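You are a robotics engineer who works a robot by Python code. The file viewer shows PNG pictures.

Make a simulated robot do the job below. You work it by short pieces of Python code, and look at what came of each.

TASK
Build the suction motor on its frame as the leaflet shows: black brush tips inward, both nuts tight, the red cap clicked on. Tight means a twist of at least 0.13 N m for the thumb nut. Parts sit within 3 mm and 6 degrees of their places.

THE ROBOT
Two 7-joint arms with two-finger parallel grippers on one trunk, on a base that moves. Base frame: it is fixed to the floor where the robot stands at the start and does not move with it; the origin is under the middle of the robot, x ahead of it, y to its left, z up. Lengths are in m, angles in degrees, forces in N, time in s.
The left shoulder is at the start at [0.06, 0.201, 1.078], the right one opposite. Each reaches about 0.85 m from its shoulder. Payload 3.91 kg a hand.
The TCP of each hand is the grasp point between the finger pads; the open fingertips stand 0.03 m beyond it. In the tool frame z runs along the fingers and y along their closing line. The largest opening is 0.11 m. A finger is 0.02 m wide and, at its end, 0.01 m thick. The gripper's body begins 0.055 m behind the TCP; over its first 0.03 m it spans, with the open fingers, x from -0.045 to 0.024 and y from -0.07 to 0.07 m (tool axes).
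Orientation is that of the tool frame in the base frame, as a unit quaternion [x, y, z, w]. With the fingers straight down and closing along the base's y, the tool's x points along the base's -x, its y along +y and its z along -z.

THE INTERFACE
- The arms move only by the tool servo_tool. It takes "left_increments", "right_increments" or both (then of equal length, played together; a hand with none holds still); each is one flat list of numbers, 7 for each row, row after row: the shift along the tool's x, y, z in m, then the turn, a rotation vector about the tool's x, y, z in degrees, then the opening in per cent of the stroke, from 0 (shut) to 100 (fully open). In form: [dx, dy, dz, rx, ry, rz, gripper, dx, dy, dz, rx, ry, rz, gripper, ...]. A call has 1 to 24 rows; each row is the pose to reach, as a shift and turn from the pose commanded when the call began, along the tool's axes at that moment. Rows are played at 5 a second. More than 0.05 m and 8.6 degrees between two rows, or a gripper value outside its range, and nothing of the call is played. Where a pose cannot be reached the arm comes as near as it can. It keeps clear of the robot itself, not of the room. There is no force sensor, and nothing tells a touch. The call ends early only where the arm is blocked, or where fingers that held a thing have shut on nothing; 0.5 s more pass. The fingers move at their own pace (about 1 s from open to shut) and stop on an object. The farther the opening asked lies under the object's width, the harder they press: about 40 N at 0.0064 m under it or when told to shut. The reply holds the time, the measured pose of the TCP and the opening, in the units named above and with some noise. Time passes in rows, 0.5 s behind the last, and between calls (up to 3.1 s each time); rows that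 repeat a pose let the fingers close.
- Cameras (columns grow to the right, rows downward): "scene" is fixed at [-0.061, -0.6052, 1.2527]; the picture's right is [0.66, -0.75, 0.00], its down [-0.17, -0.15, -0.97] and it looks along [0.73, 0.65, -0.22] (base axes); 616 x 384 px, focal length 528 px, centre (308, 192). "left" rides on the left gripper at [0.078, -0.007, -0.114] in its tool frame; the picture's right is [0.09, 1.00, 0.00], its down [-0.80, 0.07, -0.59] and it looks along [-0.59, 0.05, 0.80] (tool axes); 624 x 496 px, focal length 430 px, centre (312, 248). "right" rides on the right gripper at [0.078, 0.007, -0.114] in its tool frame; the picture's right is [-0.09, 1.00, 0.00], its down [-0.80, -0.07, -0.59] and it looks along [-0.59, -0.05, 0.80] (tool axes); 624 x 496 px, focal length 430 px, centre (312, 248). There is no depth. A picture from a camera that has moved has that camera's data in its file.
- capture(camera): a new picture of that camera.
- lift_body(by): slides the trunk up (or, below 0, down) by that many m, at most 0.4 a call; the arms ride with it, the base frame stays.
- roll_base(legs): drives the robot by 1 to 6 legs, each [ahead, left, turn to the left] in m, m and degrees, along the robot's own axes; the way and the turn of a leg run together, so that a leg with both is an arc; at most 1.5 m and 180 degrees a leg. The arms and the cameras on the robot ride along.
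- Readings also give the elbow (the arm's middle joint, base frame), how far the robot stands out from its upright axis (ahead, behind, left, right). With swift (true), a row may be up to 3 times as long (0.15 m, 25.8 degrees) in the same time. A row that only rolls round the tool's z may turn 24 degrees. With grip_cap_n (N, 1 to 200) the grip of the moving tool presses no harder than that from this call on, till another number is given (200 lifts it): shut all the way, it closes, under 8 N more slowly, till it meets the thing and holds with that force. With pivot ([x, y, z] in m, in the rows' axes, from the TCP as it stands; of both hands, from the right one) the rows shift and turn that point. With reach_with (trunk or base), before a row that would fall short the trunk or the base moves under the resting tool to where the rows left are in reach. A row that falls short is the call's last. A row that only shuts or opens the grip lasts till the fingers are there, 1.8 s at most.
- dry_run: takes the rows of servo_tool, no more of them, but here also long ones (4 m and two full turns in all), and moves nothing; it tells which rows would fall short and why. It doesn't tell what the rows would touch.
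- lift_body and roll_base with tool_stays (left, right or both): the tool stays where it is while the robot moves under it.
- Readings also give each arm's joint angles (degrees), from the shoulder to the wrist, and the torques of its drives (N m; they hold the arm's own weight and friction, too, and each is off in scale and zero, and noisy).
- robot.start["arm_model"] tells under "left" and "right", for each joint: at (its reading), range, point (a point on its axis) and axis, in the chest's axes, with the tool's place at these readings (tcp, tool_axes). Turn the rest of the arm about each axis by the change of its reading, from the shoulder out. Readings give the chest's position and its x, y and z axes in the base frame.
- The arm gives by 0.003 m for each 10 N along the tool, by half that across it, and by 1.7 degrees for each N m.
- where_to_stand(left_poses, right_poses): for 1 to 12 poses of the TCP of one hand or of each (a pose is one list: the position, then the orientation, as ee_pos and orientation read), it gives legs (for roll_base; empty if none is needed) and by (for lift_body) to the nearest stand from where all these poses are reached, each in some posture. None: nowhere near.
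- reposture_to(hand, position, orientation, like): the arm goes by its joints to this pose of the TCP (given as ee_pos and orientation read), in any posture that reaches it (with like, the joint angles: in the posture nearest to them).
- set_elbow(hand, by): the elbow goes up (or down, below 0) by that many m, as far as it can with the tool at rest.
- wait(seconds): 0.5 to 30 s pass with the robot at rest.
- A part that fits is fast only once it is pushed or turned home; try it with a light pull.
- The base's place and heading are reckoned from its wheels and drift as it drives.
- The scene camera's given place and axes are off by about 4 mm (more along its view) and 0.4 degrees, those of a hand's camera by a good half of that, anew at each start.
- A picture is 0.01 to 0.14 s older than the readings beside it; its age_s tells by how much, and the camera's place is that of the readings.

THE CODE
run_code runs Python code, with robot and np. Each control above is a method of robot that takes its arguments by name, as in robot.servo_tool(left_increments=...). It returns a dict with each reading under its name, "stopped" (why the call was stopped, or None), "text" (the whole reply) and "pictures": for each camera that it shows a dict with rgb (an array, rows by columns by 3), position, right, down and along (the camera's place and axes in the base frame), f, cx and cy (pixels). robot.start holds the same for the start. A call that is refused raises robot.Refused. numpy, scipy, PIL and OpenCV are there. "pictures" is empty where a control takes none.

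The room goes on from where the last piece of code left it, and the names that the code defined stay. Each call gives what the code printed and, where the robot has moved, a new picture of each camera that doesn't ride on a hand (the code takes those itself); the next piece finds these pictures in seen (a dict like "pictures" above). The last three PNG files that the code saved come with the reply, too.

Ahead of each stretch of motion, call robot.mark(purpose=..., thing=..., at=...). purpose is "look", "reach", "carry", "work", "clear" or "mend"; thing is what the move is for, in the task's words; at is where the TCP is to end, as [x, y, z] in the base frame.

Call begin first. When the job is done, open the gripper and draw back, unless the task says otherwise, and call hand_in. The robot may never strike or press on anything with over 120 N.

Request:
begin()

```text
The code runs in /workdir/runs/start0.
time: 0.0
left_ee_pos: [0.3527, 0.1345, 1.2601]
left_orientation: [0.0, 1.0, 0.0, -0.001]
left_width: 0.1101
left_joint angles: [-35.7, 6.7, -2.0, 82.2, -16.7, 102.0, 31.8]
left_joint torques: [-1.57, -4.84, 1.87, -6.76, -0.05, -0.03, -0.05]
left_elbow: [0.0899, 0.2924, 1.3996]
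right_ee_pos: [0.3418, -0.1588, 1.1986]
right_orientation: [0.0, 1.0, 0.001, -0.001]
right_width: 0.1097
right_joint angles: [-19.1, 1.9, 9.6, 96.7, -17.8, 91.3, 29.9]
right_joint torques: [-2.33, -4.01, 2.23, -5.97, 0.07, 0.0, -0.05]
right_elbow: [0.0713, -0.3145, 1.3956]
trunk travel left (down, up): [-0.522, 0.068]
robot x, y, heading: [-0.0035, 0.0028, 0.0]
stands out: [0.404, 0.287, 0.372, 0.389]
chest position: [0.0008, -0.0005, 1.0773]
chest axes: [[1.0, 0.0, -0.0011], [0.0, 1.0, 0.0001], [0.0011, -0.0001, 1.0]]
at 0 s; pictures: scene
```

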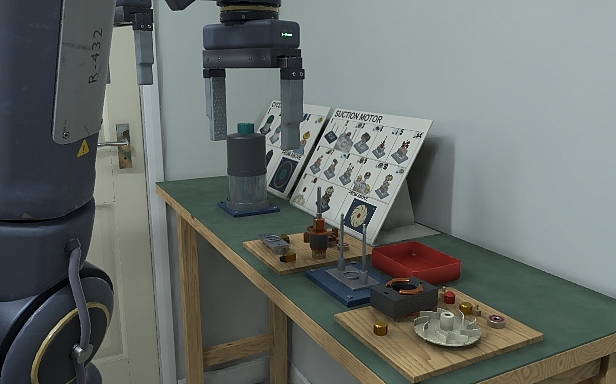

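```python
from PIL import Image
import json
print(robot.start.keys())
print(json.dumps(robot.start["arm_model"], default=str))
P={}
for c in ["scene","left","right"]:
    r=robot.capture(camera=c)
    p=r["pictures"][c]
    P[c]=p
    print(c,{k:v for k,v in p.items() if k!="rgb"})
    im=Image.fromarray(p["rgb"])
    if c=="scene":
        im=im.crop((200,90,580,384)).resize((380*4,294*4),Image.LANCZOS)
    else:
        im=im.resize((1248,992),Image.LANCZOS)
    im.save(f"{c}0.png")
```

```text
dict_keys(['stopped', 'text', 'time', 'left_ee_pos', 'left_orientation', 'left_width', 'left_joint angles', 'left_joint torques', 'left_elbow', 'right_ee_pos', 'right_orientation', 'right_width', 'right_joint angles', 'right_joint torques', 'right_elbow', 'trunk travel left (down, up)', 'robot x, y, heading', 'stands out', 'chest position', 'chest axes', 'pictures', 'arm_model'])
{"left": {"at": [-35.67, 6.69, -1.96, 82.24, -16.72, 102.0, 31.78], "range": [[-129.0, 129.0], [-84.0, 118.0], [-147.0, 147.0], [2.0, 152.0], [-164.0, 164.0], [-115.0, 115.0], [-172.0, 172.0]], "point": [[0.059, 0.1463, -0.1509], [0.0588, 0.2015, 0.0003], [0.0683, 0.2296, 0.0972], [0.0905, 0.295, 0.3235], [0.1735, 0.2436, 0.3444], [0.3498, 0.1343, 0.3887], [0.3499, 0.1343, 0.3187]], "axis": [[-0.001, 0.343, 0.9394], [0.5834, 0.7631, -0.278], [-0.0936, -0.2768, -0.9564], [0.5555, 0.7826, -0.2809], [-0.8313, 0.5151, -0.2089], [0.5266, 0.8501, 0.0004], [-0.0011, 0.0001, 1.0]], "slides": [false, false, false, false, false, false, false], "tcp": [0.3501, 0.1343, 0.1837], "tool_axes": [[-1.0, 0.0, -0.0011], [0.0, 1.0, -0.0001], [0.0011, -0.0001, -1.0]]}, "right": {"at": [-19.05, 1.89, 9.64, 96.72, -17.82, 91.31, 29.85], "range": [[-129.0, 129.0], [-84.0, 118.0], [-147.0, 147.0], [2.0, 152.0], [-164.0, 164.0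], [-115.0, 115.0], [-172.0, 172.0]], "point": [[0.059, -0.1461, -0.1509], [0.0588, -0.2013, 0.0003], [0.0619, -0.235, 0.0959], [0.069, -0.3137, 0.3189], [0.1556, -0.264, 0.3213], [0.3395, -0.1584, 0.3263], [0.3396, -0.1584, 0.2563]], "axis": [[0.001, 0.3428, -0.9394], [-0.3268, 0.8879, 0.3237], [0.0302, -0.3325, 0.9426], [-0.4804, 0.8222, 0.3054], [0.867, 0.4978, 0.0237], [-0.4979, 0.8672, -0.0005], [0.001, 0.0, -1.0]], "slides": [false, false, false, false, false, false, false], "tcp": [0.3397, -0.1584, 0.1213], "tool_axes": [[-1.0, -0.0001, -0.001], [-0.0001, 1.0, 0.0], [0.001, 0.0, -1.0]]}}
scene {'position': array([-0.061 , -0.6052,  1.2527]), 'right': array([ 0.6642, -0.7476,  0.    ]), 'down': array([-0.168 , -0.1493, -0.9744]), 'along': array([ 0.7284,  0.6472, -0.2248]), 'f': 527.5, 'cx': 308.0, 'cy': 192.0, 'age_s': 0.07}
left {'position': array([0.2754, 0.1263, 1.3743]), 'right': array([-8.740e-02,  9.962e-01,  1.000e-04]), 'down': array([0.8018, 0.0703, 0.5934]), 'along': array([ 0.5911,  0.0519, -0.805 ]), 'f': 429.6, 'cx': 312.0, 'cy': 248.0, 'age_s': 0.024}
right {'position': array([ 0.2658, -0.1531,  1.3107]), 'right': array([0.0886, 0.996 , 0.001 ]), 'down': array([ 0.8014, -0.0719,  0.5937]), 'along': array([ 0.5915, -0.0518, -0.8046]), 'f': 429.6, 'cx': 312.0, 'cy': 248.0, 'age_s': 0.021}
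at 0 s; pictures: scene0.png, left0.png, right0.png
```

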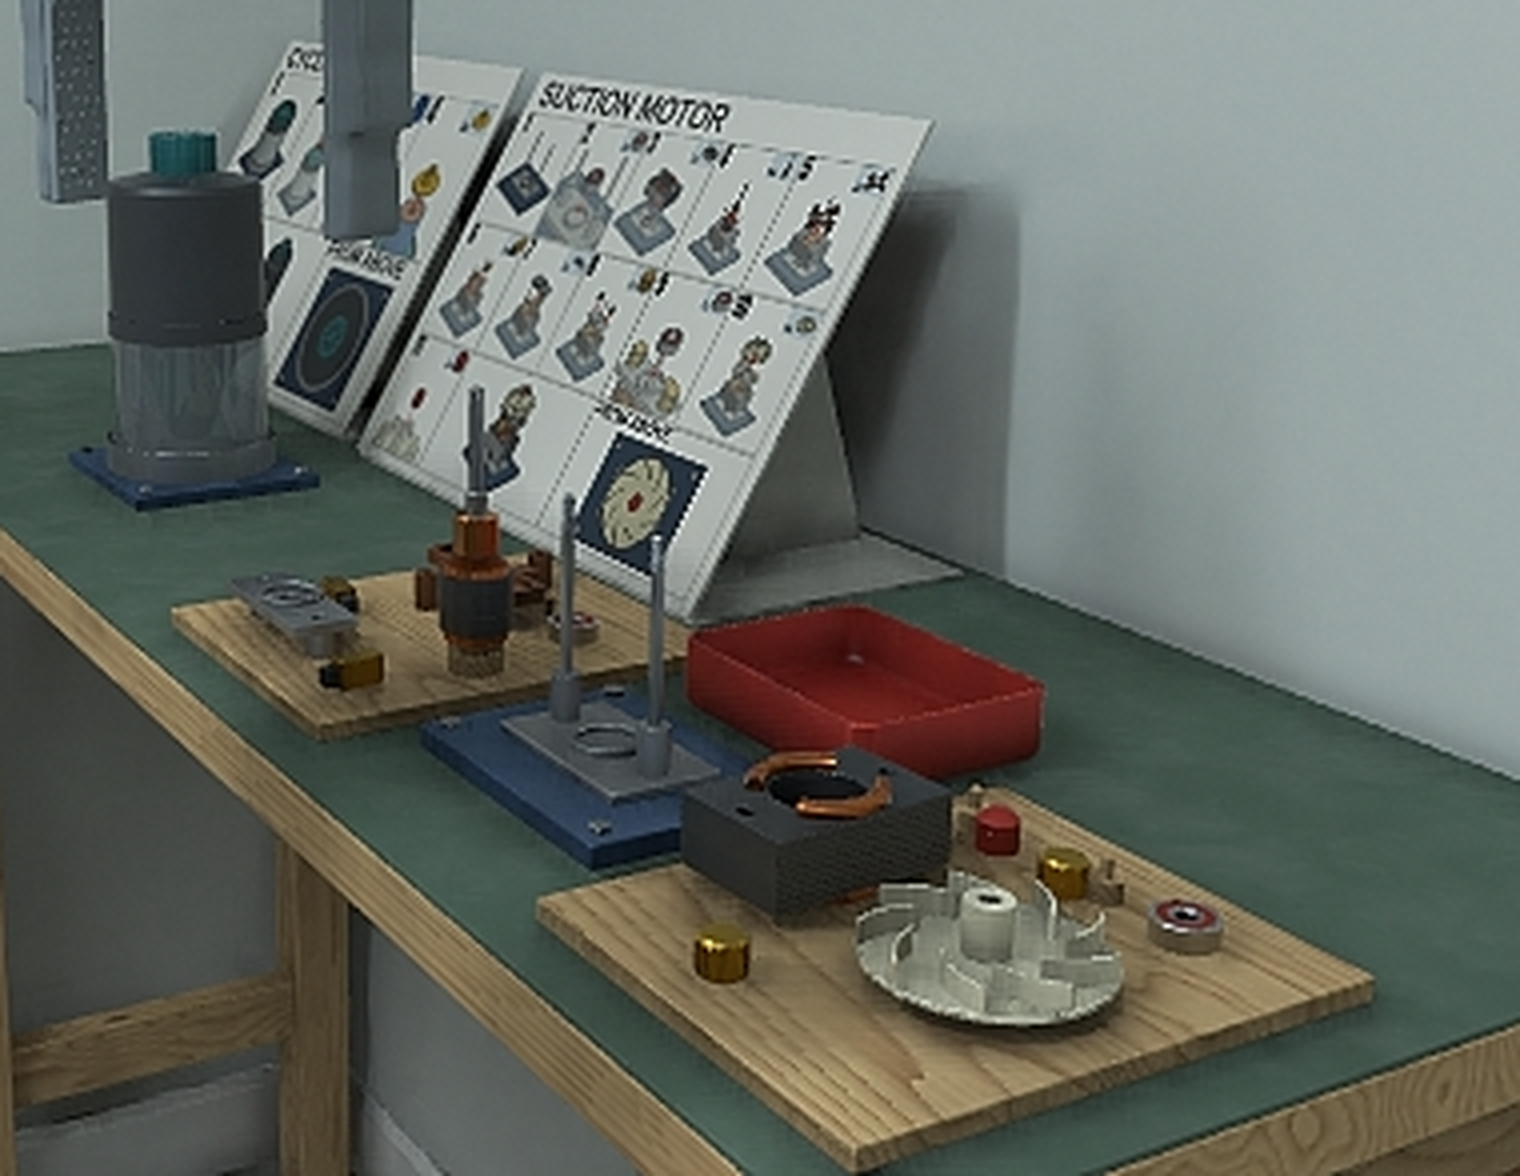

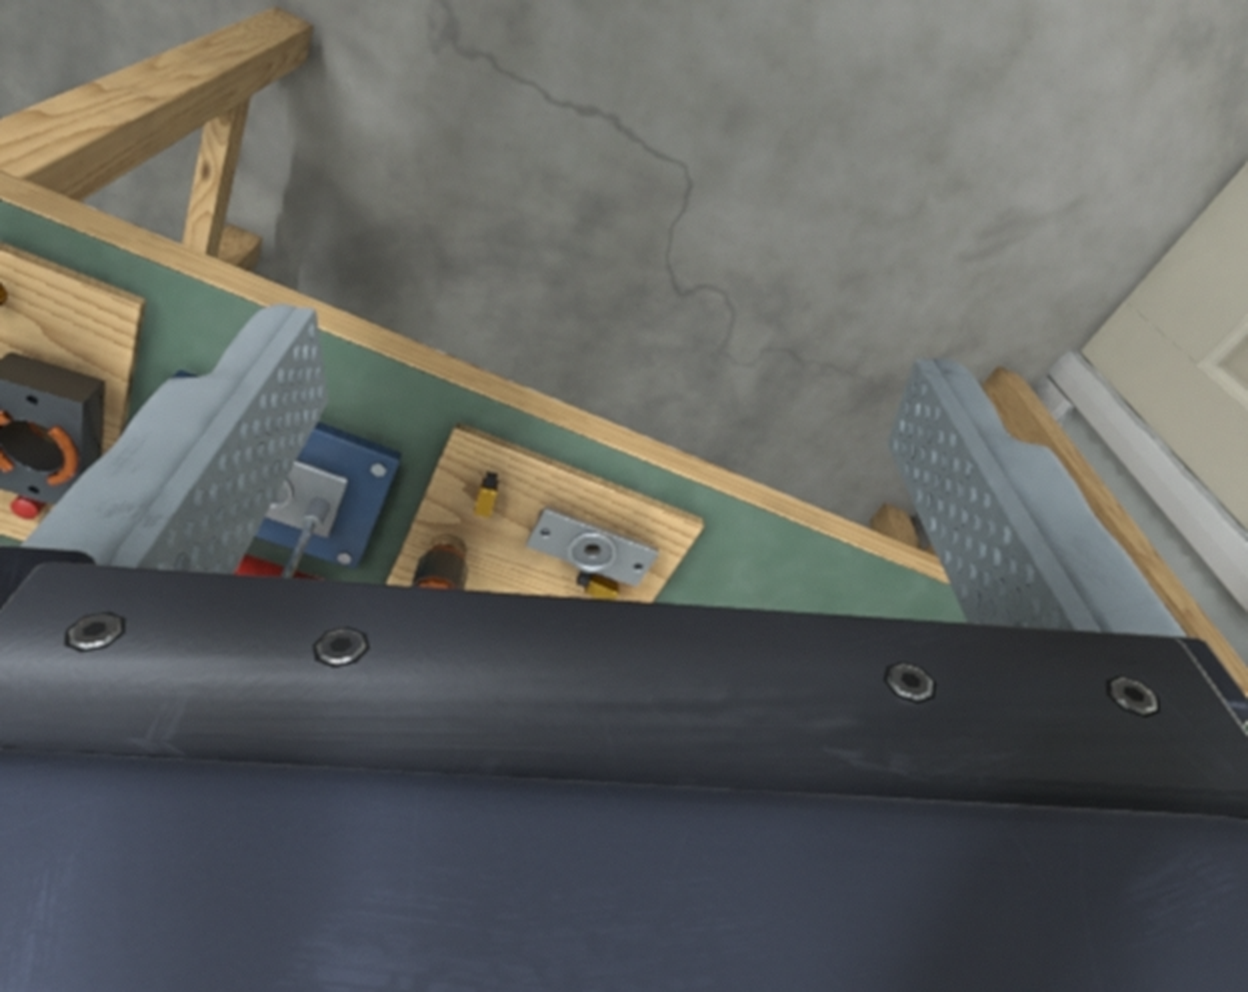

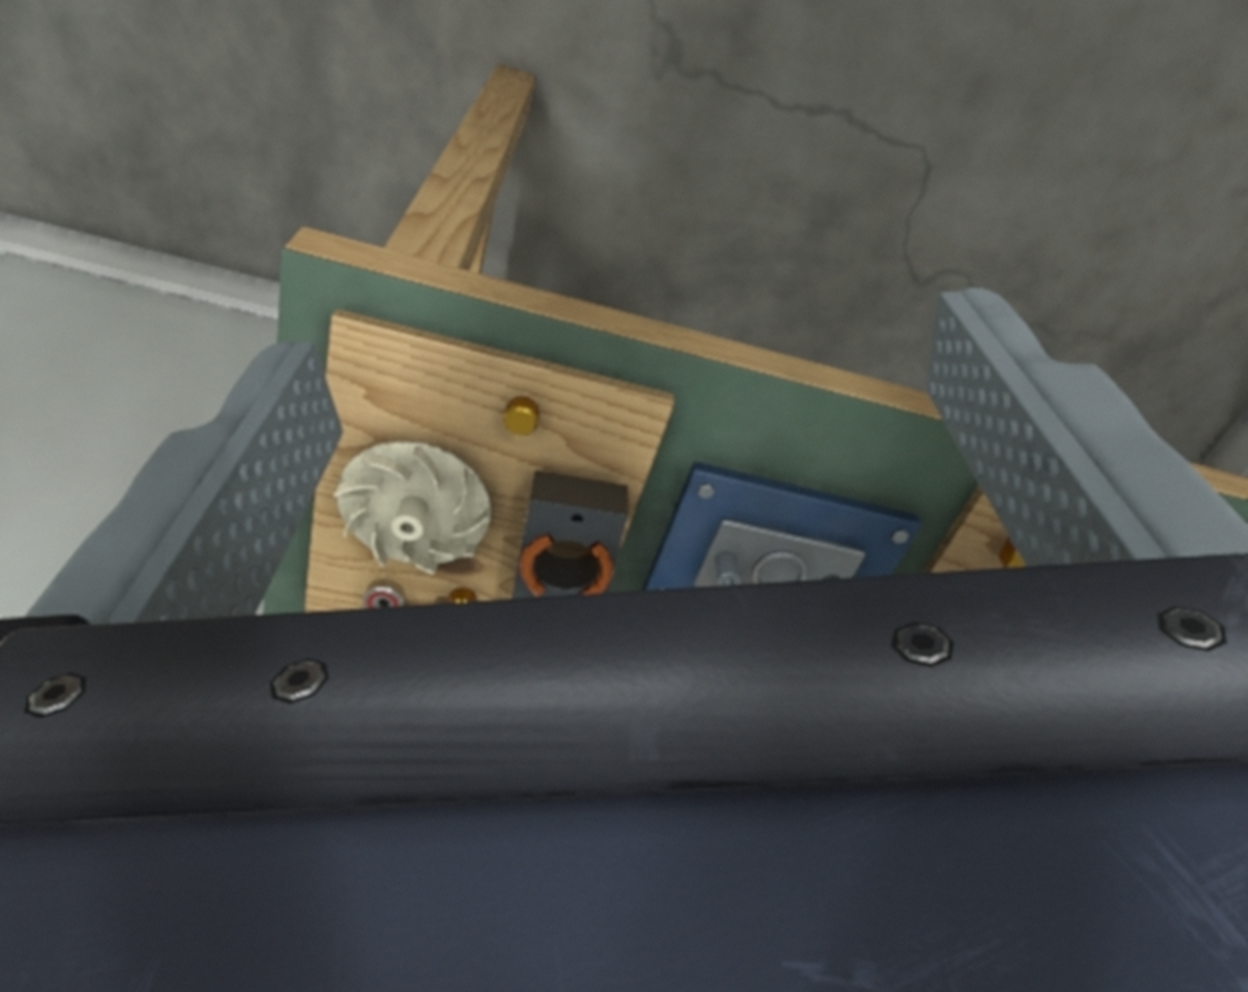

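```python
import cv2, time
from scipy.spatial.transform import Rotation as Rot
def cap(c,n=1):
    acc=None
    ps=[]
    for i in range(n):
        r=robot.capture(camera=c); p=r["pictures"][c]; ps.append(p)
    q=dict(ps[-1])
    q["rgb"]=np.mean([p["rgb"].astype(float) for p in ps],0).round().astype(np.uint8)
    for k in ["position","right","down","along"]:
        q[k]=np.mean([np.array(p[k],float) for p in ps],0)
    q["r"]={k:v for k,v in r.items() if k not in("pictures",)}
    return q
def crop(p,box,s,name,rot=False):
    im=Image.fromarray(p["rgb"]).crop(box)
    im=im.resize((int(im.width*s),int(im.height*s)),Image.BICUBIC)
    if rot: im=im.rotate(180)
    im.save(name)
def ray(p,u,v):
    d=np.array(p["along"])+np.array(p["right"])*(u-p["cx"])/p["f"]+np.array(p["down"])*(v-p["cy"])/p["f"]
    return np.array(p["position"],float),d/np.linalg.norm(d)
def onz(p,u,v,z):
    o,d=ray(p,u,v); return o+d*(z-o[2])/d[2]
def proj(p,X):
    d=np.array(X,float)-np.array(p["position"])
    a=d@np.array(p["along"])
    return np.stack([p["cx"]+p["f"]*(d@np.array(p["right"]))/a, p["cy"]+p["f"]*(d@np.array(p["down"]))/a],-1)
def tri(obs):
    A=np.zeros((3,3));b=np.zeros(3)
    for p,u,v in obs:
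        o,d=ray(p,u,v);M=np.eye(3)-np.outer(d,d);A+=M;b+=M@o
    X=np.linalg.solve(A,b)
    return X,[np.round(proj(p,X)-[u,v],1) for p,u,v in obs]
t=time.time()
S0=cap("scene",6)
print(time.time()-t,S0["r"]["text"])
crop(S0,(280,95,440,255),8,"a.png")
crop(S0,(235,175,395,315),8,"b.png")
crop(S0,(325,260,555,384),6,"c.png")
L0,R0=P["left"],P["right"]
s=lambda x,y:(S0,200+x/4,90+y/4)
print("tray R corner",tri([s(540,900),(R0,674/2,398/2),(L0,144/2,302/2)]))
print("tray R corner2",tri([s(860,1154),(R0,333/2,316/2)]))
print("tray L corner",tri([s(325,724),(L0,457/2,430/2)]))
print("tray L corner2",tri([s(173,609),(L0,704/2,524/2)]))
print("bolt",tri([s(600,826),(R0,706/2,491/2)]))
print("bolt2",tri([s(449,722),(R0,901/2,537/2),(L0,378/2,470/2)]))
print("nut",tri([s(722,935),(R0,521/2,420/2)]))
print("imp",tri([s(989,899),(R0,407/2,527/2)]))
```

```text
1.9884271621704102 taken
tray R corner (array([ 0.51346611, -0.14546848,  0.88906556]), [array([-2. ,  2.1]), array([0.8, 2.6]), array([-2.2,  0.5])])
tray R corner2 (array([ 0.44560367, -0.32379191,  0.89139988]), [array([-1.8,  1.1]), array([-1.2,  2.1])])
tray L corner (array([0.58910008, 0.04124139, 0.89032498]), [array([-1.2,  0.9]), array([-1. ,  1.6])])
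tray L corner2 (array([0.65137235, 0.21577433, 0.89228315]), [array([-0.8,  0.5]), array([-0.7,  1.2])])
bolt (array([ 0.57143938, -0.13163918,  0.89807539]), [array([-0.9,  0.5]), array([-0.7,  1.2])])
bolt2 (array([ 0.61852973, -0.01080893,  0.89689617]), [array([-0.4,  0.5]), array([0.3, 1. ]), array([-0.4, -0.2])])
nut (array([ 0.50754317, -0.23206   ,  0.90827279]), [array([-1.5,  0.9]), array([-1.1,  2. ])])
imp (array([ 0.56160839, -0.30482628,  0.92579665]), [array([-1.1,  0.9]), array([-0.8,  1.5])])
at 0 s; pictures: a.png, b.png, c.png
```

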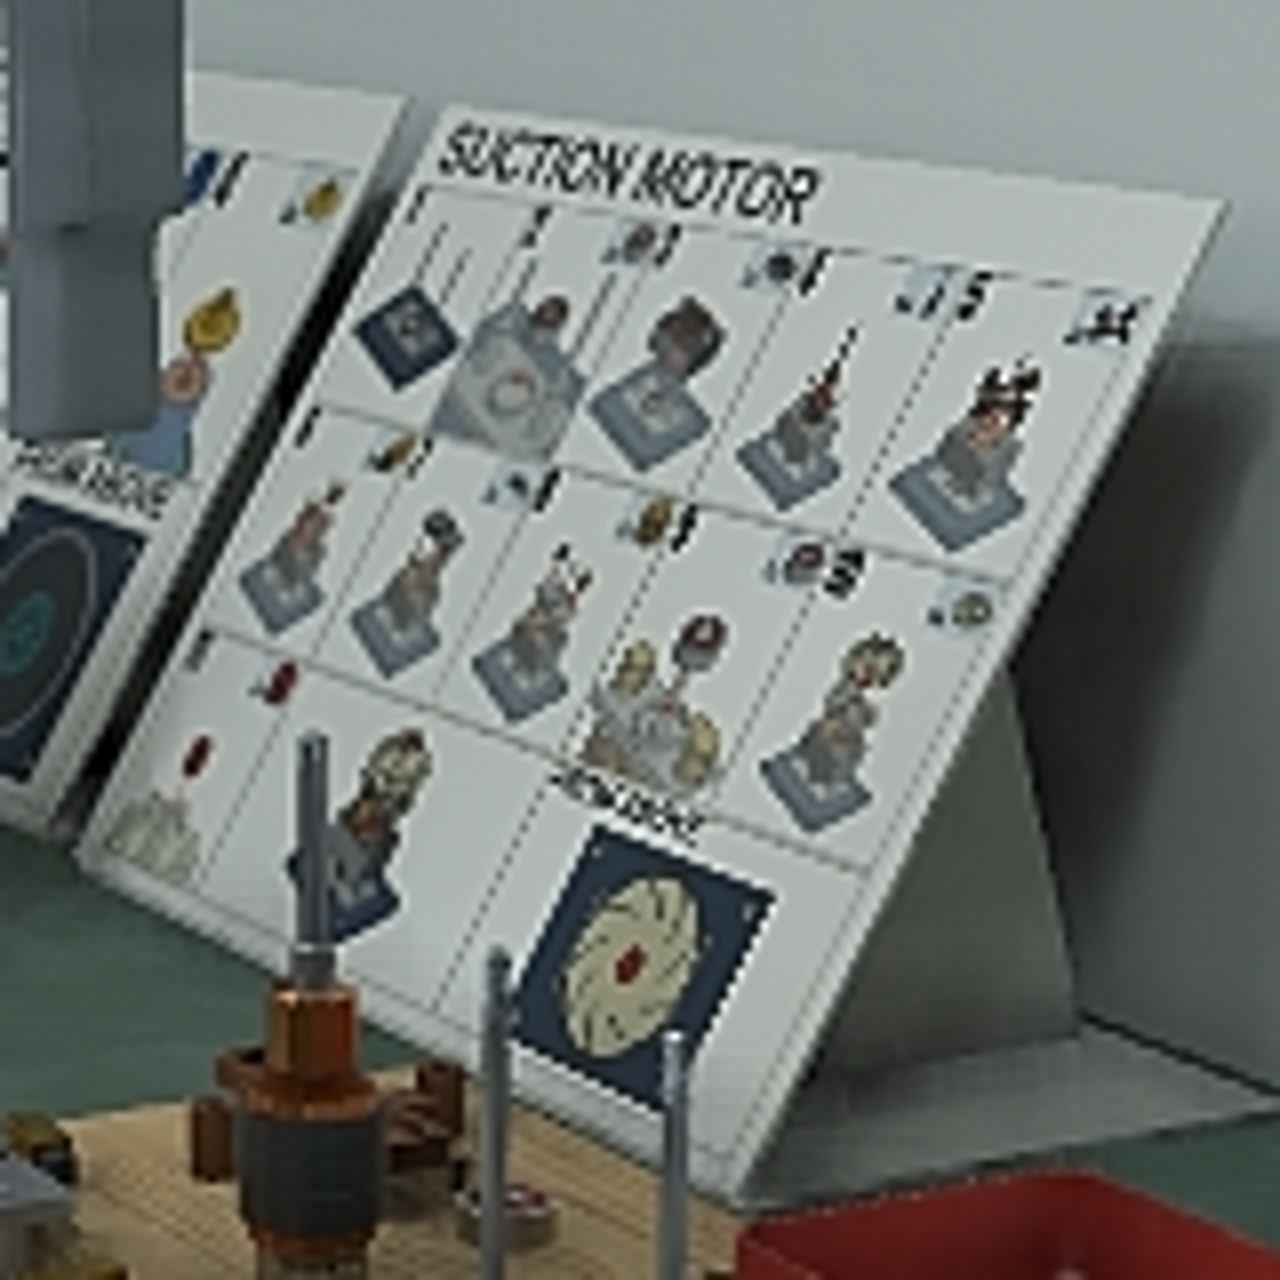

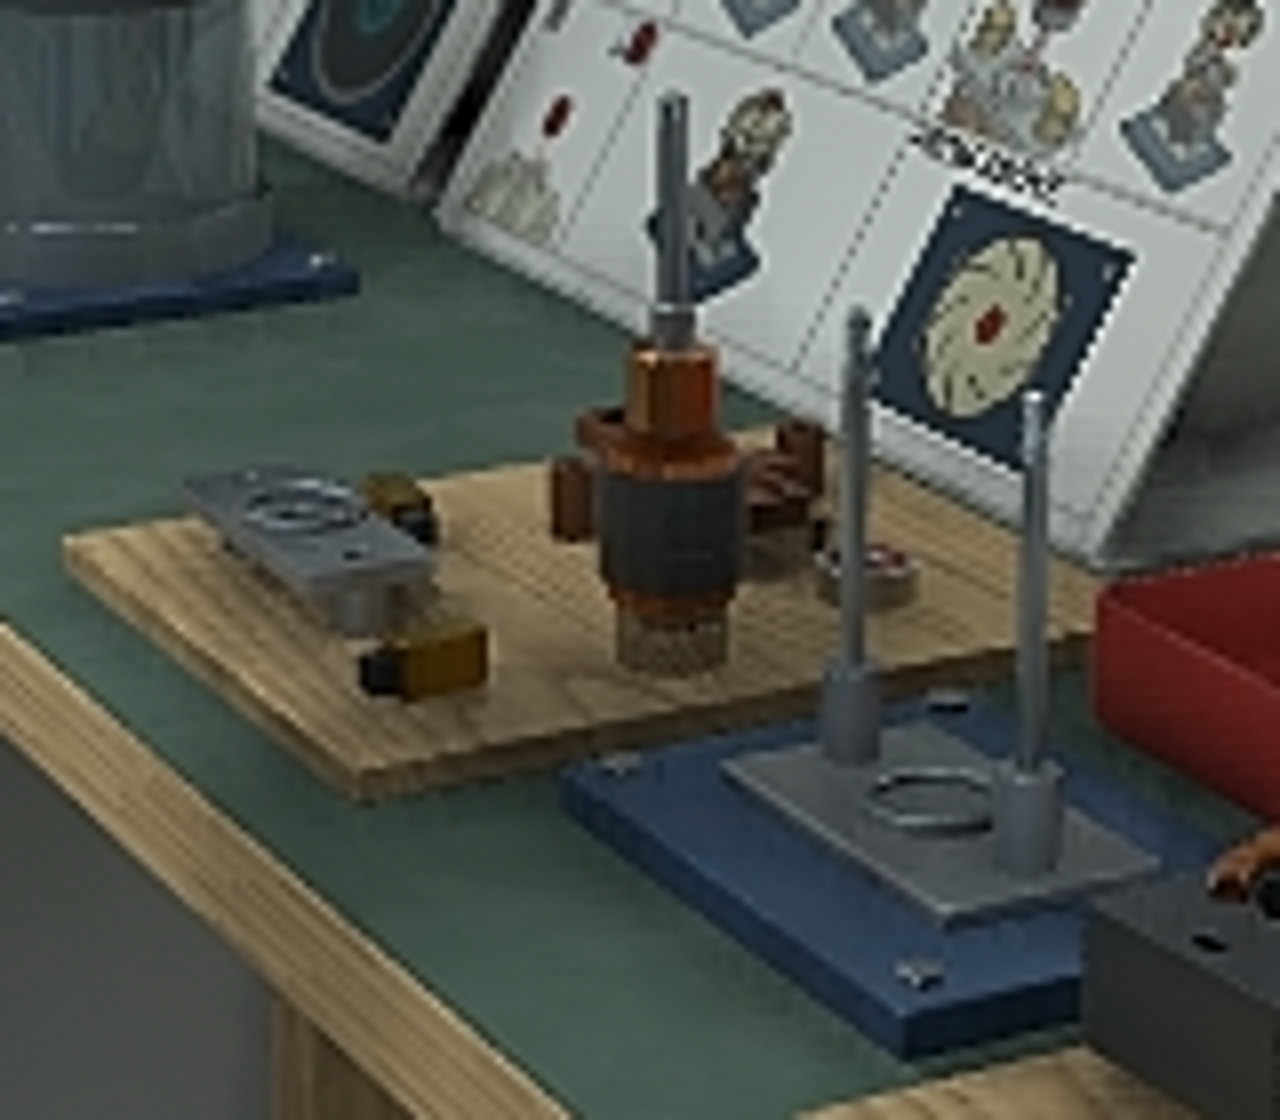

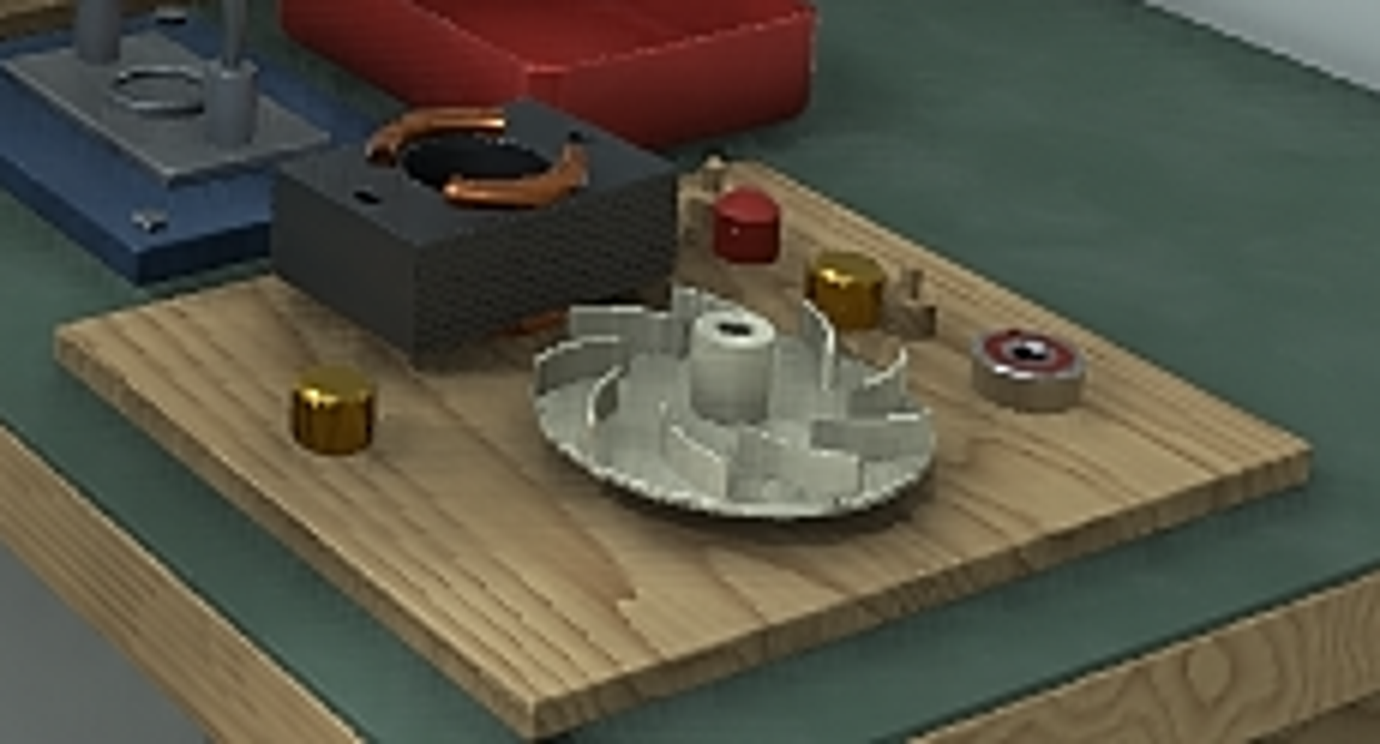

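```python
np.set_printoptions(precision=4,suppress=True,linewidth=160)
for c in ["left","right"]:
    for i in range(4):
        r=robot.capture(camera=c);p=r["pictures"][c]
        print(c,p["position"],p["along"],p["right"],p["age_s"],p["rgb"][100,100])
print(r.keys(), r)
zt=0.882
print("leaflet bl",onz(S0,289.5,202.5,zt),"br",onz(S0,372,245,zt))
print("table corner",onz(R0,286/2,248/2,zt),onz(R0,300/2,230/2,zt-0.03),onz(S0,156,183,zt))
print("rod base",onz(S0,235+850/8,175+750/8,0.9),onz(S0,235+1030/8,175+860/8,0.9))
print("back edge",onz(S0,415,222,zt),onz(S0,615,297,zt))
```

```text
left [0.2754 0.1263 1.3743] [ 0.5911  0.0519 -0.805 ] [-0.0874  0.9962  0.0001] 0.024 [176 147 104]
left [0.2754 0.1263 1.3743] [ 0.5911  0.0519 -0.805 ] [-0.0874  0.9962  0.0001] 0.024 [176 148 104]
left [0.2754 0.1263 1.3743] [ 0.5911  0.0519 -0.805 ] [-0.0874  0.9962  0.0001] 0.024 [175 146 103]
left [0.2754 0.1263 1.3743] [ 0.5911  0.0519 -0.805 ] [-0.0874  0.9962  0.0001] 0.024 [193 162 113]
right [ 0.2658 -0.1531  1.3107] [ 0.5915 -0.0518 -0.8046] [0.0886 0.996  0.001 ] 0.021 [98 99 93]
right [ 0.2658 -0.1531  1.3107] [ 0.5915 -0.0518 -0.8046] [0.0886 0.996  0.001 ] 0.021 [98 99 93]
right [ 0.2658 -0.1531  1.3107] [ 0.5915 -0.0518 -0.8046] [0.0886 0.996  0.001 ] 0.021 [107 109 101]
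right [ 0.2658 -0.1531  1.3107] [ 0.5915 -0.0518 -0.8046] [0.0886 0.996  0.001 ] 0.021 [109 110 103]
dict_keys(['stopped', 'text', 'taken', 'pictures']) {'stopped': None, 'text': 'taken', 'taken': '', 'pictures': {'right': {'position': array([ 0.2658, -0.1531,  1.3107]), 'right': array([0.0886, 0.996 , 0.001 ]), 'down': array([ 0.8014, -0.0719,  0.5937]), 'along': array([ 0.5915, -0.0518, -0.8046]), 'f': 429.6, 'cx': 312.0, 'cy': 248.0, 'age_s': 0.021, 'rgb': array([[[113, 114, 107],
        [115, 115, 109],
        [114, 115, 109],
        ...,
        [103, 103,  96],
        [102, 103,  94],
        [101, 103,  93]],

       [[117, 118, 112],
        [116, 117, 111],
        [116, 118, 112],
        ...,
        [103, 103,  95],
        [103, 103,  94],
        [102, 102,  94]],

       [[115, 117, 111],
        [116, 118, 112],
        [116, 118, 112],
        ...,
        [103, 102,  94],
        [103, 103,  95],
        [102, 101,  94]],

       ...,

       [[ 58,  65,  73],
        [ 60,  65,  74],
        [ 59,  64,  73],
        ...,
        [ 82,  91, 109],
        [ 85,  94, 113],
        [ 85,  94, 113]],

       [[ 59,  65,  73],
        [ 59,  65,  74],
        [ 60,  65,  74],
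        ...,
        [ 79,  88, 105],
        [ 84,  93, 111],
        [ 85,  95, 113]],

       [[ 58,  62,  71],
        [ 58,  63,  72],
        [ 60,  64,  75],
        ...,
        [ 77,  87, 103],
        [ 80,  90, 107],
        [ 84,  95, 112]]], shape=(496, 624, 3), dtype=uint8)}}}
leaflet bl [1.0043 0.4126 0.882 ] br [0.8489 0.0168 0.882 ]
table corner [ 0.4086 -0.3388  0.882 ] [ 0.4096 -0.341   0.852 ] [0.9004 0.9354 0.882 ]
rod base [ 0.6566 -0.0487  0.9   ] [ 0.6317 -0.117   0.9   ]
back edge [1.0682 0.0391 0.882 ] [ 0.8964 -0.4437  0.882 ]
at 0 s; pictures: none, as the robot has not moved
```

```python
robot.mark(purpose="reach",thing="suction motor's frame on the bench",at=[0.59,0.08,1.26])
r=robot.roll_base(legs=[[0.2009,0.1167,-20.9]])
print(r["text"]); last=r
S1=cap("scene",4);L1=cap("left",4);R1=cap("right",4)
for p in (L1,R1): print(p["position"],p["right"],p["down"],p["along"])
crop(L1,(0,0,624,330),2.4,"a.png");crop(R1,(0,0,624,330),2.4,"b.png")
```

```text
time: 2.1
left_ee_pos: [0.5935, 0.0762, 1.26]
left_orientation: [0.18, 0.984, 0.0, -0.002]
left_width: 0.1101
left_joint angles: [-35.6, 6.8, -2.0, 82.1, -16.7, 102.1, 31.8]
left_joint torques: [-1.56, -4.95, 1.87, -6.9, -0.02, 0.01, -0.05]
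left_elbow: [0.4076, 0.3185, 1.3986]
right_ee_pos: [0.4815, -0.1939, 1.1975]
right_orientation: [0.179, 0.984, 0.0, -0.002]
right_width: 0.1097
right_joint angles: [-19.0, 2.0, 9.6, 96.6, -17.8, 91.4, 29.8]
right_joint torques: [-2.26, -4.02, 2.04, -6.05, 0.05, 0.05, -0.07]
right_elbow: [0.1725, -0.2392, 1.396]
trunk travel left (down, up): [-0.522, 0.068]
robot x, y, heading: [0.2148, 0.0773, -20.7]
stands out: [0.405, 0.287, 0.372, 0.388]
chest position: [0.2161, 0.076, 1.0773]
chest axes: [[0.9357, -0.3529, -0.0014], [0.3529, 0.9357, 0.0], [0.0013, -0.0005, 1.0]]
[0.5182 0.0962 1.375 ] [0.2688 0.9632 0.0013] [ 0.7757 -0.2172  0.5926] [ 0.571  -0.1583 -0.8055]
[ 0.413  -0.1612  1.3108] [ 0.4324  0.9017 -0.0005] [ 0.7268 -0.3482  0.592 ] [ 0.5337 -0.2564 -0.8059]
at 2 s; pictures: scene, a.png, b.png
```

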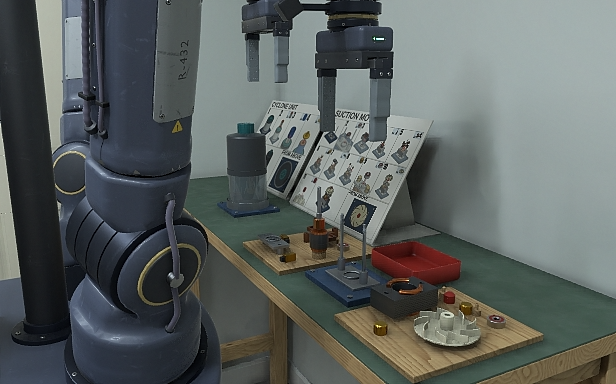

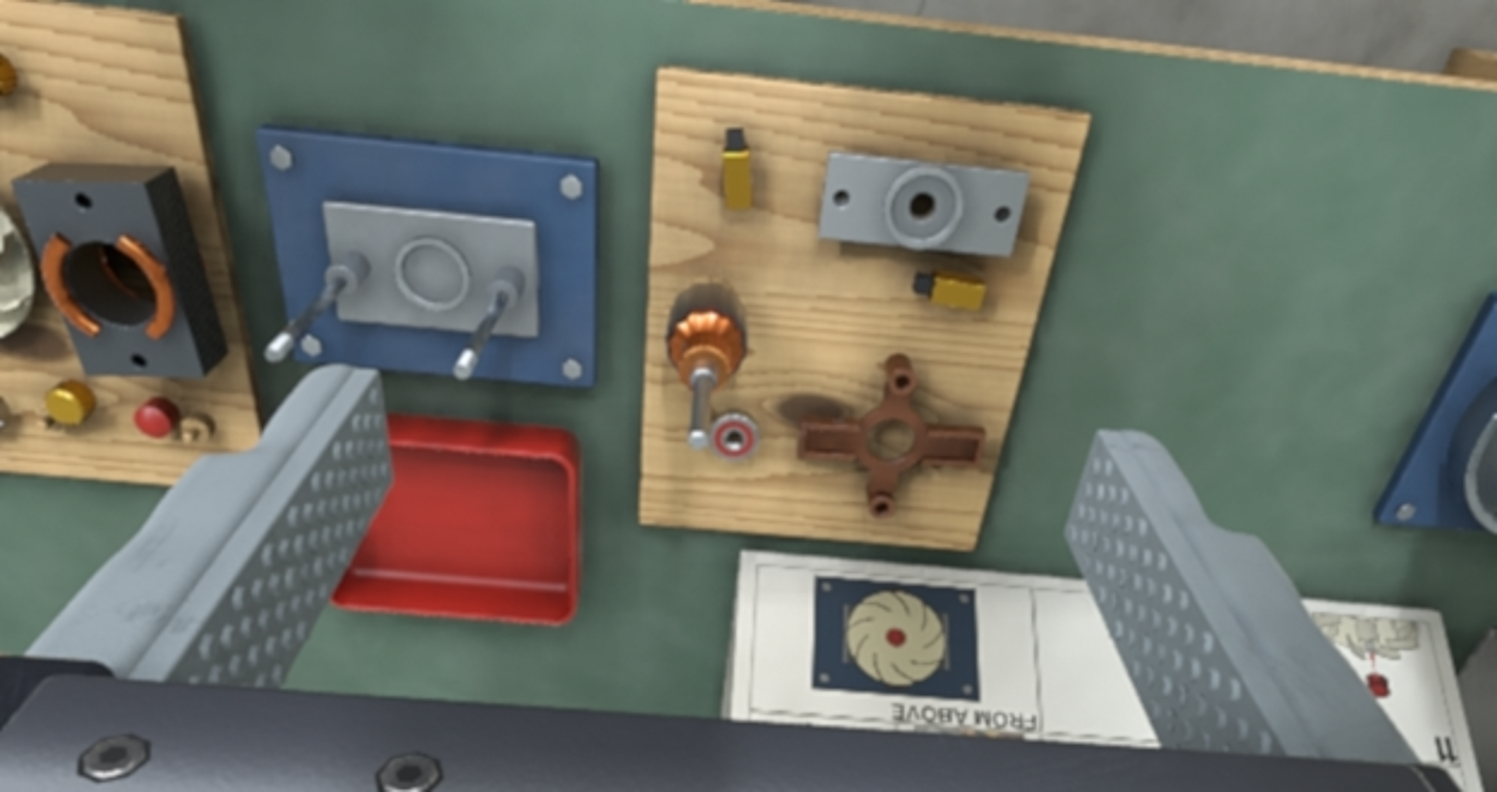

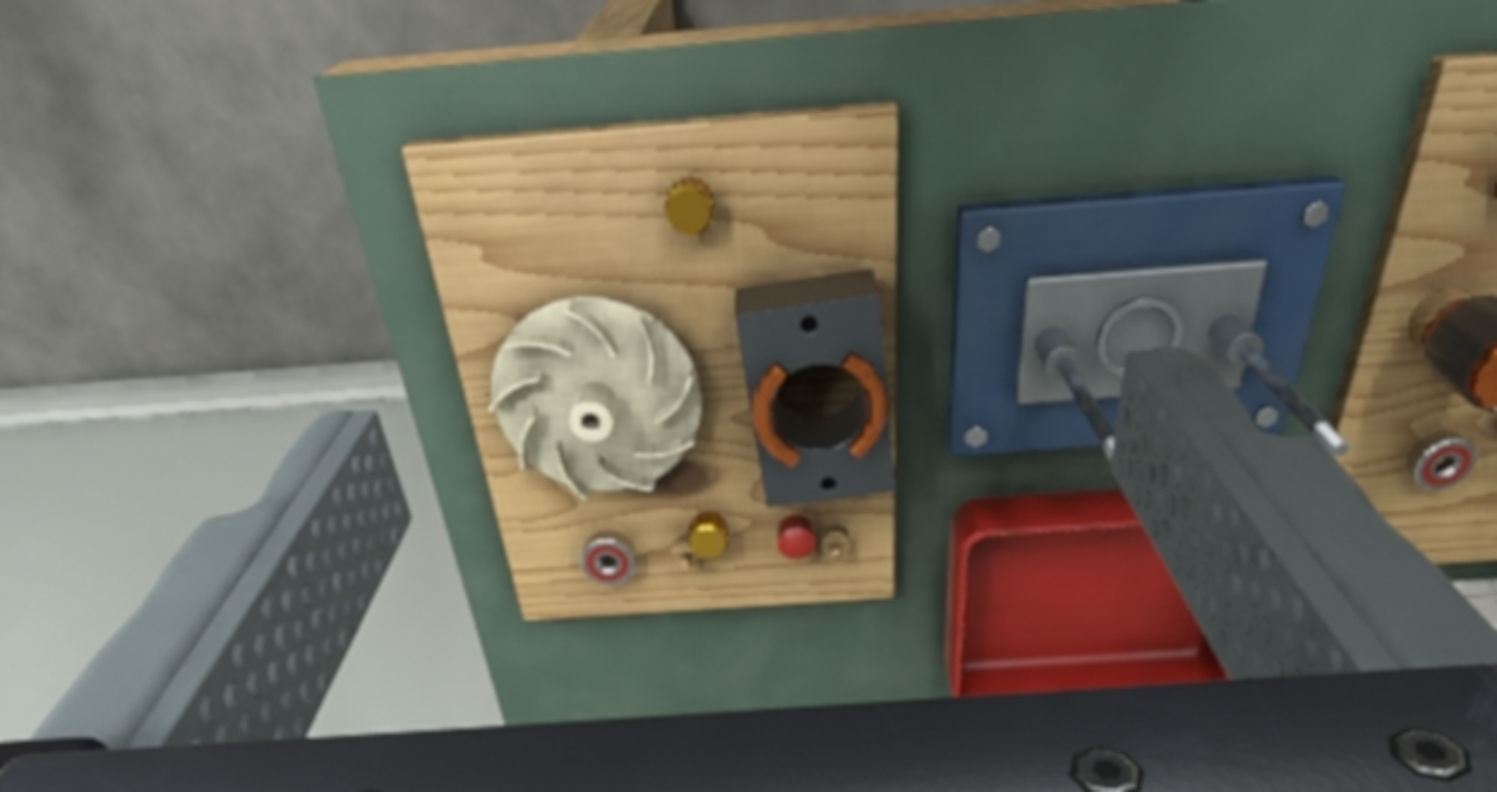

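```python
def Rcam(p): return np.stack([p["right"],p["down"],p["along"]],1)
for rr,pp,h in [(robot.start,L0,"left"),(last,L1,"left"),(robot.start,R0,"right"),(last,R1,"right")]:
    R=Rot.from_quat(rr[h+"_orientation"]).as_matrix()
    print(h,R.T@(pp["position"]-np.array(rr[h+"_ee_pos"])),(R.T@Rcam(pp)).T.ravel())
print(last["left_ee_pos"],last["left_orientation"],last["left_joint angles"])
l=lambda x,y:(L1,x/2.4,y/2.4); rr_=lambda x,y:(R1,x/2.4,y/2.4)
sb=lambda x,y:(S1,235+x/8,175+y/8)
for n,o in dict(b1=[l(281,156),rr_(988,238)],b2=[l(571,186),rr_(1316,213)],b3=[l(311,345),rr_(976,437)],b4=[l(572,369),rr_(1267,416)],
   ring=[l(432,273),rr_(1141,336)],rodL=[l(463,370),rr_(1337,444)],brgL=[l(733,438),rr_(1447,465)],st1=[l(83,201),rr_(809,324)],st2=[l(138,360),rr_(828,483)],cap=[l(154,420),rr_(797,541)]).items():
    print(n,tri(o))
print(tri([sb(915,968),l(281,156),rr_(988,238)]),tri([sb(620,762),l(571,186),rr_(1316,213)]),tri([sb(860,310),l(463,370),rr_(1337,444)]))
```

```text
left [ 0.0775 -0.0082 -0.114 ] [ 0.0874  0.9962  0.0001 -0.8006  0.0703 -0.595  -0.5927  0.0519  0.8038]
left [ 0.078  -0.008  -0.1147] [ 0.0896  0.996  -0.0017 -0.8     0.071  -0.5958 -0.5932  0.0547  0.8031]
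right [ 0.0762  0.0059 -0.1119] [-0.0886  0.996   0.0008 -0.8002 -0.0707 -0.5954 -0.5931 -0.0534  0.8033]
right [ 0.0761  0.0064 -0.113 ] [-0.0871  0.9962 -0.0006 -0.8005 -0.0704 -0.5951 -0.593  -0.0514  0.8036]
[0.5935, 0.0762, 1.26] [0.18, 0.984, 0.0, -0.002] [-35.6, 6.8, -2.0, 82.1, -16.7, 102.1, 31.8]
b1 (array([ 0.5712, -0.1314,  0.8948]), [array([-0., -1.]), array([-0.1,  1.1])])
b2 (array([ 0.6168, -0.0127,  0.8968]), [array([ 0.1, -1.1]), array([-0.2,  1.3])])
b3 (array([ 0.6534, -0.1634,  0.8951]), [array([ 0. , -0.5]), array([-0.1,  0.6])])
b4 (array([ 0.6986, -0.0443,  0.8967]), [array([ 0.1, -0.8]), array([-0.1,  0.9])])
ring (array([ 0.6343, -0.0872,  0.9029]), [array([ 0.1, -1.1]), array([-0.1,  1.2])])
rodL (array([ 0.648 , -0.0543,  1.001 ]), [array([ 0.1, -1.2]), array([-0.2,  1.4])])
brgL (array([0.7537, 0.0229, 0.9032]), [array([ 0.1, -0.6]), array([-0.1,  0.7])])
st1 (array([ 0.5613, -0.2066,  0.9255]), [array([-0., -1.]), array([-0. ,  1.1])])
st2 (array([ 0.6297, -0.2276,  0.9255]), [array([ 0.1, -0.7]), array([-0.1,  0.7])])
cap (array([ 0.6663, -0.2575,  0.9005]), [array([ 0.1, -0.5]), array([-0. ,  0.5])])
(array([ 0.5709, -0.131 ,  0.8986]), [array([-0.8,  0.7]), array([-1.2, -0.5]), array([0.9, 1.9])]) (array([ 0.6165, -0.013 ,  0.8989]), [array([-0.5,  0.4]), array([-0.6, -0.7]), array([0.4, 1.8])]) (array([ 0.6471, -0.0547,  1.0049]), [array([-1.1,  1.1]), array([-1.6, -0.1]), array([1.4, 3.1])])
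at 2 s; pictures: none, as the robot has not moved
```

```python
from scipy.spatial.transform import Slerp
from PIL import ImageDraw
import pickle
WO=np.array([0.635,-0.088,0.]); WR=Rot.from_euler('z',-21.0,degrees=True).as_matrix()
toW=lambda p:WR.T@(np.array(p,float)-WO)
toB=lambda p:WR@np.array(p,float)+WO
RD=np.diag([-1.,1,-1])
def RT(yaw=0,pitch=0,roll=0):
    return Rot.from_euler('ZYX',[yaw,-pitch,roll],degrees=True).as_matrix()@RD
def ypr(R):
    e=Rot.from_matrix(R@RD).as_euler('ZYX',degrees=True); return np.array([e[0],-e[1],e[2]])
def Wp(p):
    q=dict(p); q["position"]=toW(p["position"])
    for k in["right","down","along"]: q[k]=WR.T@np.array(p[k])
    return q
IM={}
def snap(c,name,n=4):
    q=Wp(cap(c,n)); q["cam"]=c; q["r"]={k:v for k,v in last.items() if k!="pictures"}; IM[name]=q; return q
for n,p,c in [("S1",S1,"scene"),("L1",L1,"left"),("R1",R1,"right")]:
    IM[n]=Wp(p);IM[n]["cam"]=c;IM[n]["r"]={k:v for k,v in last.items() if k!="pictures"}
def meas(h,r=None):
    r=r or last
    return toW(r[h+"_ee_pos"]),WR.T@Rot.from_quat(r[h+"_orientation"]).as_matrix()
cmd={h:meas(h) for h in("left","right")}
grip={"left":0.11,"right":0.11}
LOG=[]
def mark(purpose,thing,at): robot.mark(purpose=purpose,thing=thing,at=[round(float(x),4) for x in toB(at)])
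def plan(h,wps,v=0.2,w=38.,blend=0.04,g=None,gwin=(0.1,0.8),ta=0.5,start=None,n=None):
    """wps: list of (p,R or None[,speed]); rounded corners, eased speed"""
    p0,R0=start or cmd[h]
    ps=[np.array(p0,float)];Rs=[R0];vs=[]
    for wp in wps:
        ps.append(np.array(wp[0],float));Rs.append(Rs[-1] if wp[1] is None else wp[1]);vs.append(wp[2] if len(wp)>2 else v)
    N=len(ps)-1
    u=np.linspace(0,N,400*N+1)
    Pp=np.stack([np.interp(u,range(N+1),[p[k] for p in ps]) for k in range(3)],1)
    for i in range(1,N):
        l0=np.linalg.norm(ps[i]-ps[i-1]);l1=np.linalg.norm(ps[i+1]-ps[i])
        if min(l0,l1)<1e-6: continue
        b=blend[i-1] if isinstance(blend,(list,tuple)) else blend
        if b<=0: continue
        a0=min(b/l0,0.5);a1=min(b/l1,0.5)
        A=ps[i]+(ps[i-1]-ps[i])*a0;B=ps[i]+(ps[i+1]-ps[i])*a1
        m=(u>=i-a0)&(u<=i+a1)
        t=np.interp(u[m],[i-a0,i,i+a1],[0,.5,1])[:,None]
        Pp[m]=(1-t)**2*A+2*t*(1-t)*ps[i]+t**2*B
    sl=Slerp(range(N+1),Rot.from_matrix(Rs));RR=sl(u)
    da=np.degrees((RR[:-1].inv()*RR[1:]).magnitude());dl=np.linalg.norm(np.diff(Pp,axis=0),axis=1)
    vv=np.array(vs)[np.minimum(u[:-1].astype(int),N-1)]
    c=np.r_[0,np.cumsum(np.maximum(dl/vv,da/w)+1e-9)]
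    C=c[-1]; T=C+ta if C>ta else 2*np.sqrt(C*ta)
    n=n or max(1,int(np.ceil(T/0.2)));T=n*0.2;a=min(ta,T/2)
    tt=np.linspace(0,T,2001);vel=np.minimum(1,np.minimum(tt,T-tt)/a);s=np.r_[0,np.cumsum((vel[1:]+vel[:-1])/2)];s/=s[-1]
    out=[]
    for k in range(1,n+1):
        f=np.interp(k*0.2,tt,s);uu=min(N,np.interp(f*C,c,u))
        p=np.array([np.interp(uu,u,Pp[:,j]) for j in range(3)])
        gg=grip[h] if (g is None or k/n<gwin[0]) else g
        out.append((p,sl(uu).as_matrix(),gg))
    return out
def inc(h,rows):
    p0,R0=cmd[h];o=[]
    for p,R,g in rows:
        o+=list(R0.T@(p-p0))+list(Rot.from_matrix(R0.T@R).as_rotvec(degrees=True))+[min(100,max(0,g/0.11*100))]
    return [round(float(x),6) for x in o]
def status(h):
    p,R=meas(h)
    print(f"t={last['time']} {h} meas {p*1000} ypr {ypr(R).round(2)} | err {((p-cmd[h][0])*1000).round(1)} {(ypr(R)-ypr(cmd[h][1])).round(2)} w={last[h+'_width']*1000:.1f}\n   q {last[h+'_joint angles']} tq {last[h+'_joint torques']} stopped={last['stopped']}")
def play(left=None,right=None,quiet=False,**kw):
    global last
    d={h:list(r) for h,r in(("left",left),("right",right)) if r}
    n=max(len(r) for r in d.values())
    for h in d: d[h]+= [d[h][-1]]*(n-len(d[h]))
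    for i in range(0,n,24):
        a={h+"_increments":inc(h,d[h][i:i+24]) for h in d}
        last=robot.servo_tool(**a,**kw)
        for h in d:
            p,R,g=d[h][i:i+24][-1];cmd[h]=(p.copy(),R.copy());grip[h]=g
        LOG.append(({k:v for k,v in last.items() if k!="pictures"},dict(cmd)))
        if last["stopped"]:
            print("STOPPED",last["text"]);break
    if not quiet:
        for h in d: status(h)
    return last["stopped"] is None
def dry(h,poses):
    r=robot.dry_run(**{h+"_increments":inc(h,[(np.array(p[0],float),p[1],grip[h]) for p in poses])});print(r["text"]);return r
def ony(p,u,v,y):
    o,d=ray(p,u,v); return o+d*(y-o[1])/d[1]
def onx(p,u,v,x):
    o,d=ray(p,u,v); return o+d*(x-o[0])/d[0]
S=IM["S1"]
br=onz(S,372,245,.882);bl=onz(S,289.5,202.5,.882);tr=ony(S,433.5,120,br[1]);tl=ony(S,335.5,108,bl[1])
print(br,bl,tr,tl,cmd)
MOUNT={}
for h,n in(("left","L1"),("right","R1")):
    p,R=cmd[h];MOUNT[h]=(R.T@(IM[n]["position"]-p),R.T@Rcam(IM[n]))
def vcam(h,p,R):
    t,Rm=MOUNT[h];Rc=R@Rm
    return dict(position=np.array(p)+R@t,right=Rc[:,0],down=Rc[:,1],along=Rc[:,2],f=429.6,cx=312.,cy=248.)
def preview(p,R,name):
    c=vcam("left",p,R);X=np.array([br,bl,tl,tr])
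    H=cv2.getPerspectiveTransform(proj(S,X).astype(np.float32),proj(c,X).astype(np.float32))
    im=cv2.warpPerspective(S0["rgb"],H,(624,496))
    for poly in [[(0,655),(30,655),(200,455),(260,440),(320,368),(385,372),(392,480),(285,688)],[(1098,432),(1145,432),(1215,525),(1260,540),(1430,765),(1165,748),(1066,535)],[(0,660),(1497,770),(1497,1200),(0,1200)]]:
        cv2.fillPoly(im,[(np.array(poly)/2.4).astype(np.int32)],(60,60,90))
    Image.fromarray(im).rotate(180).save(name);print(c["position"])
preview([0.085,0.335,1.17],RT(0,32,0),"a.png")
preview([0.085,0.30,1.16],RT(14,34,0),"b.png")
dry("left",[([0.085,0.335,1.17],RT(0,32,0))]);
```

```text
[0.1621 0.1745 0.882 ] [0.1654 0.5997 0.882 ] [0.3155 0.1745 1.1464] [0.3149 0.5997 1.1465] {'left': (array([-0.0976,  0.1384,  1.26  ]), array([[-1.    , -0.0047, -0.0039],
       [-0.0047,  1.    , -0.0007],
       [ 0.0039, -0.0007, -1.    ]])), 'right': (array([-0.1054, -0.1539,  1.1975]), array([[-1.    , -0.0066, -0.0039],
       [-0.0066,  1.    , -0.0007],
       [ 0.0039, -0.0007, -1.    ]]))}
[-0.0419  0.327   1.226 ]
[-0.038   0.2611  1.2115]
every row is in reach
at 2 s; pictures: scene, a.png, b.png
```

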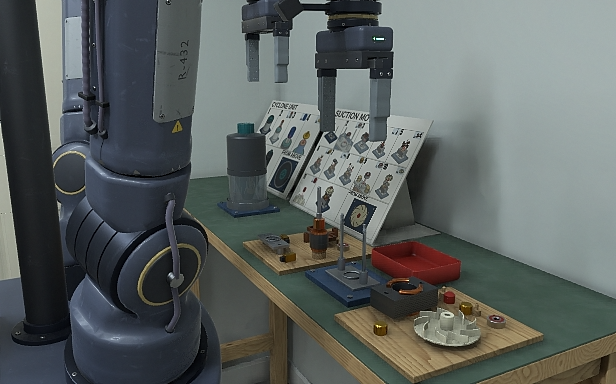

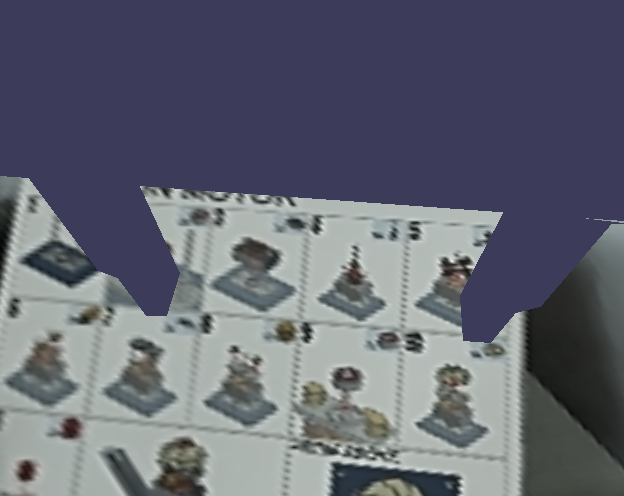

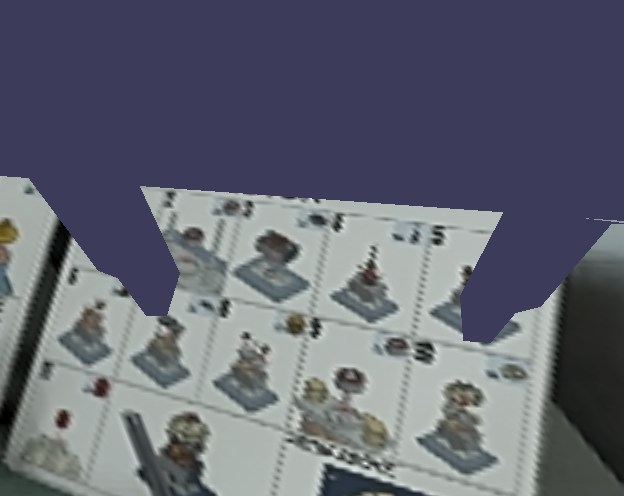

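```python
cy=(onz(S,217.5,204,.894)+onz(S,279.5,208,.894))/2
print(cy,ony(S,246,123,cy[1]),ony(S,227,136,cy[1]),ony(S,265,136,cy[1]))
preview([0.15,0.435,1.125],RT(14,30,0),"a.png")
preview([0.15,0.27,1.135],RT(0,32,0),"b.png")
dry("left",[([0.15,0.435,1.125],RT(14,30,0)),([0.15,0.27,1.135],RT(0,32,0)),([0.071,0.146,0.92],RT(90)),([0.0,0.0,0.92],RT(90))]);
```

```text
[0.0285 0.5734 0.894 ] [0.0289 0.5734 1.1183] [-0.0242  0.5734  1.0871] [0.082  0.5734 1.0812]
[0.0308 0.397  1.1853]
[0.0231 0.262  1.191 ]
every row is in reach
at 2 s; pictures: scene, a.png, b.png
```

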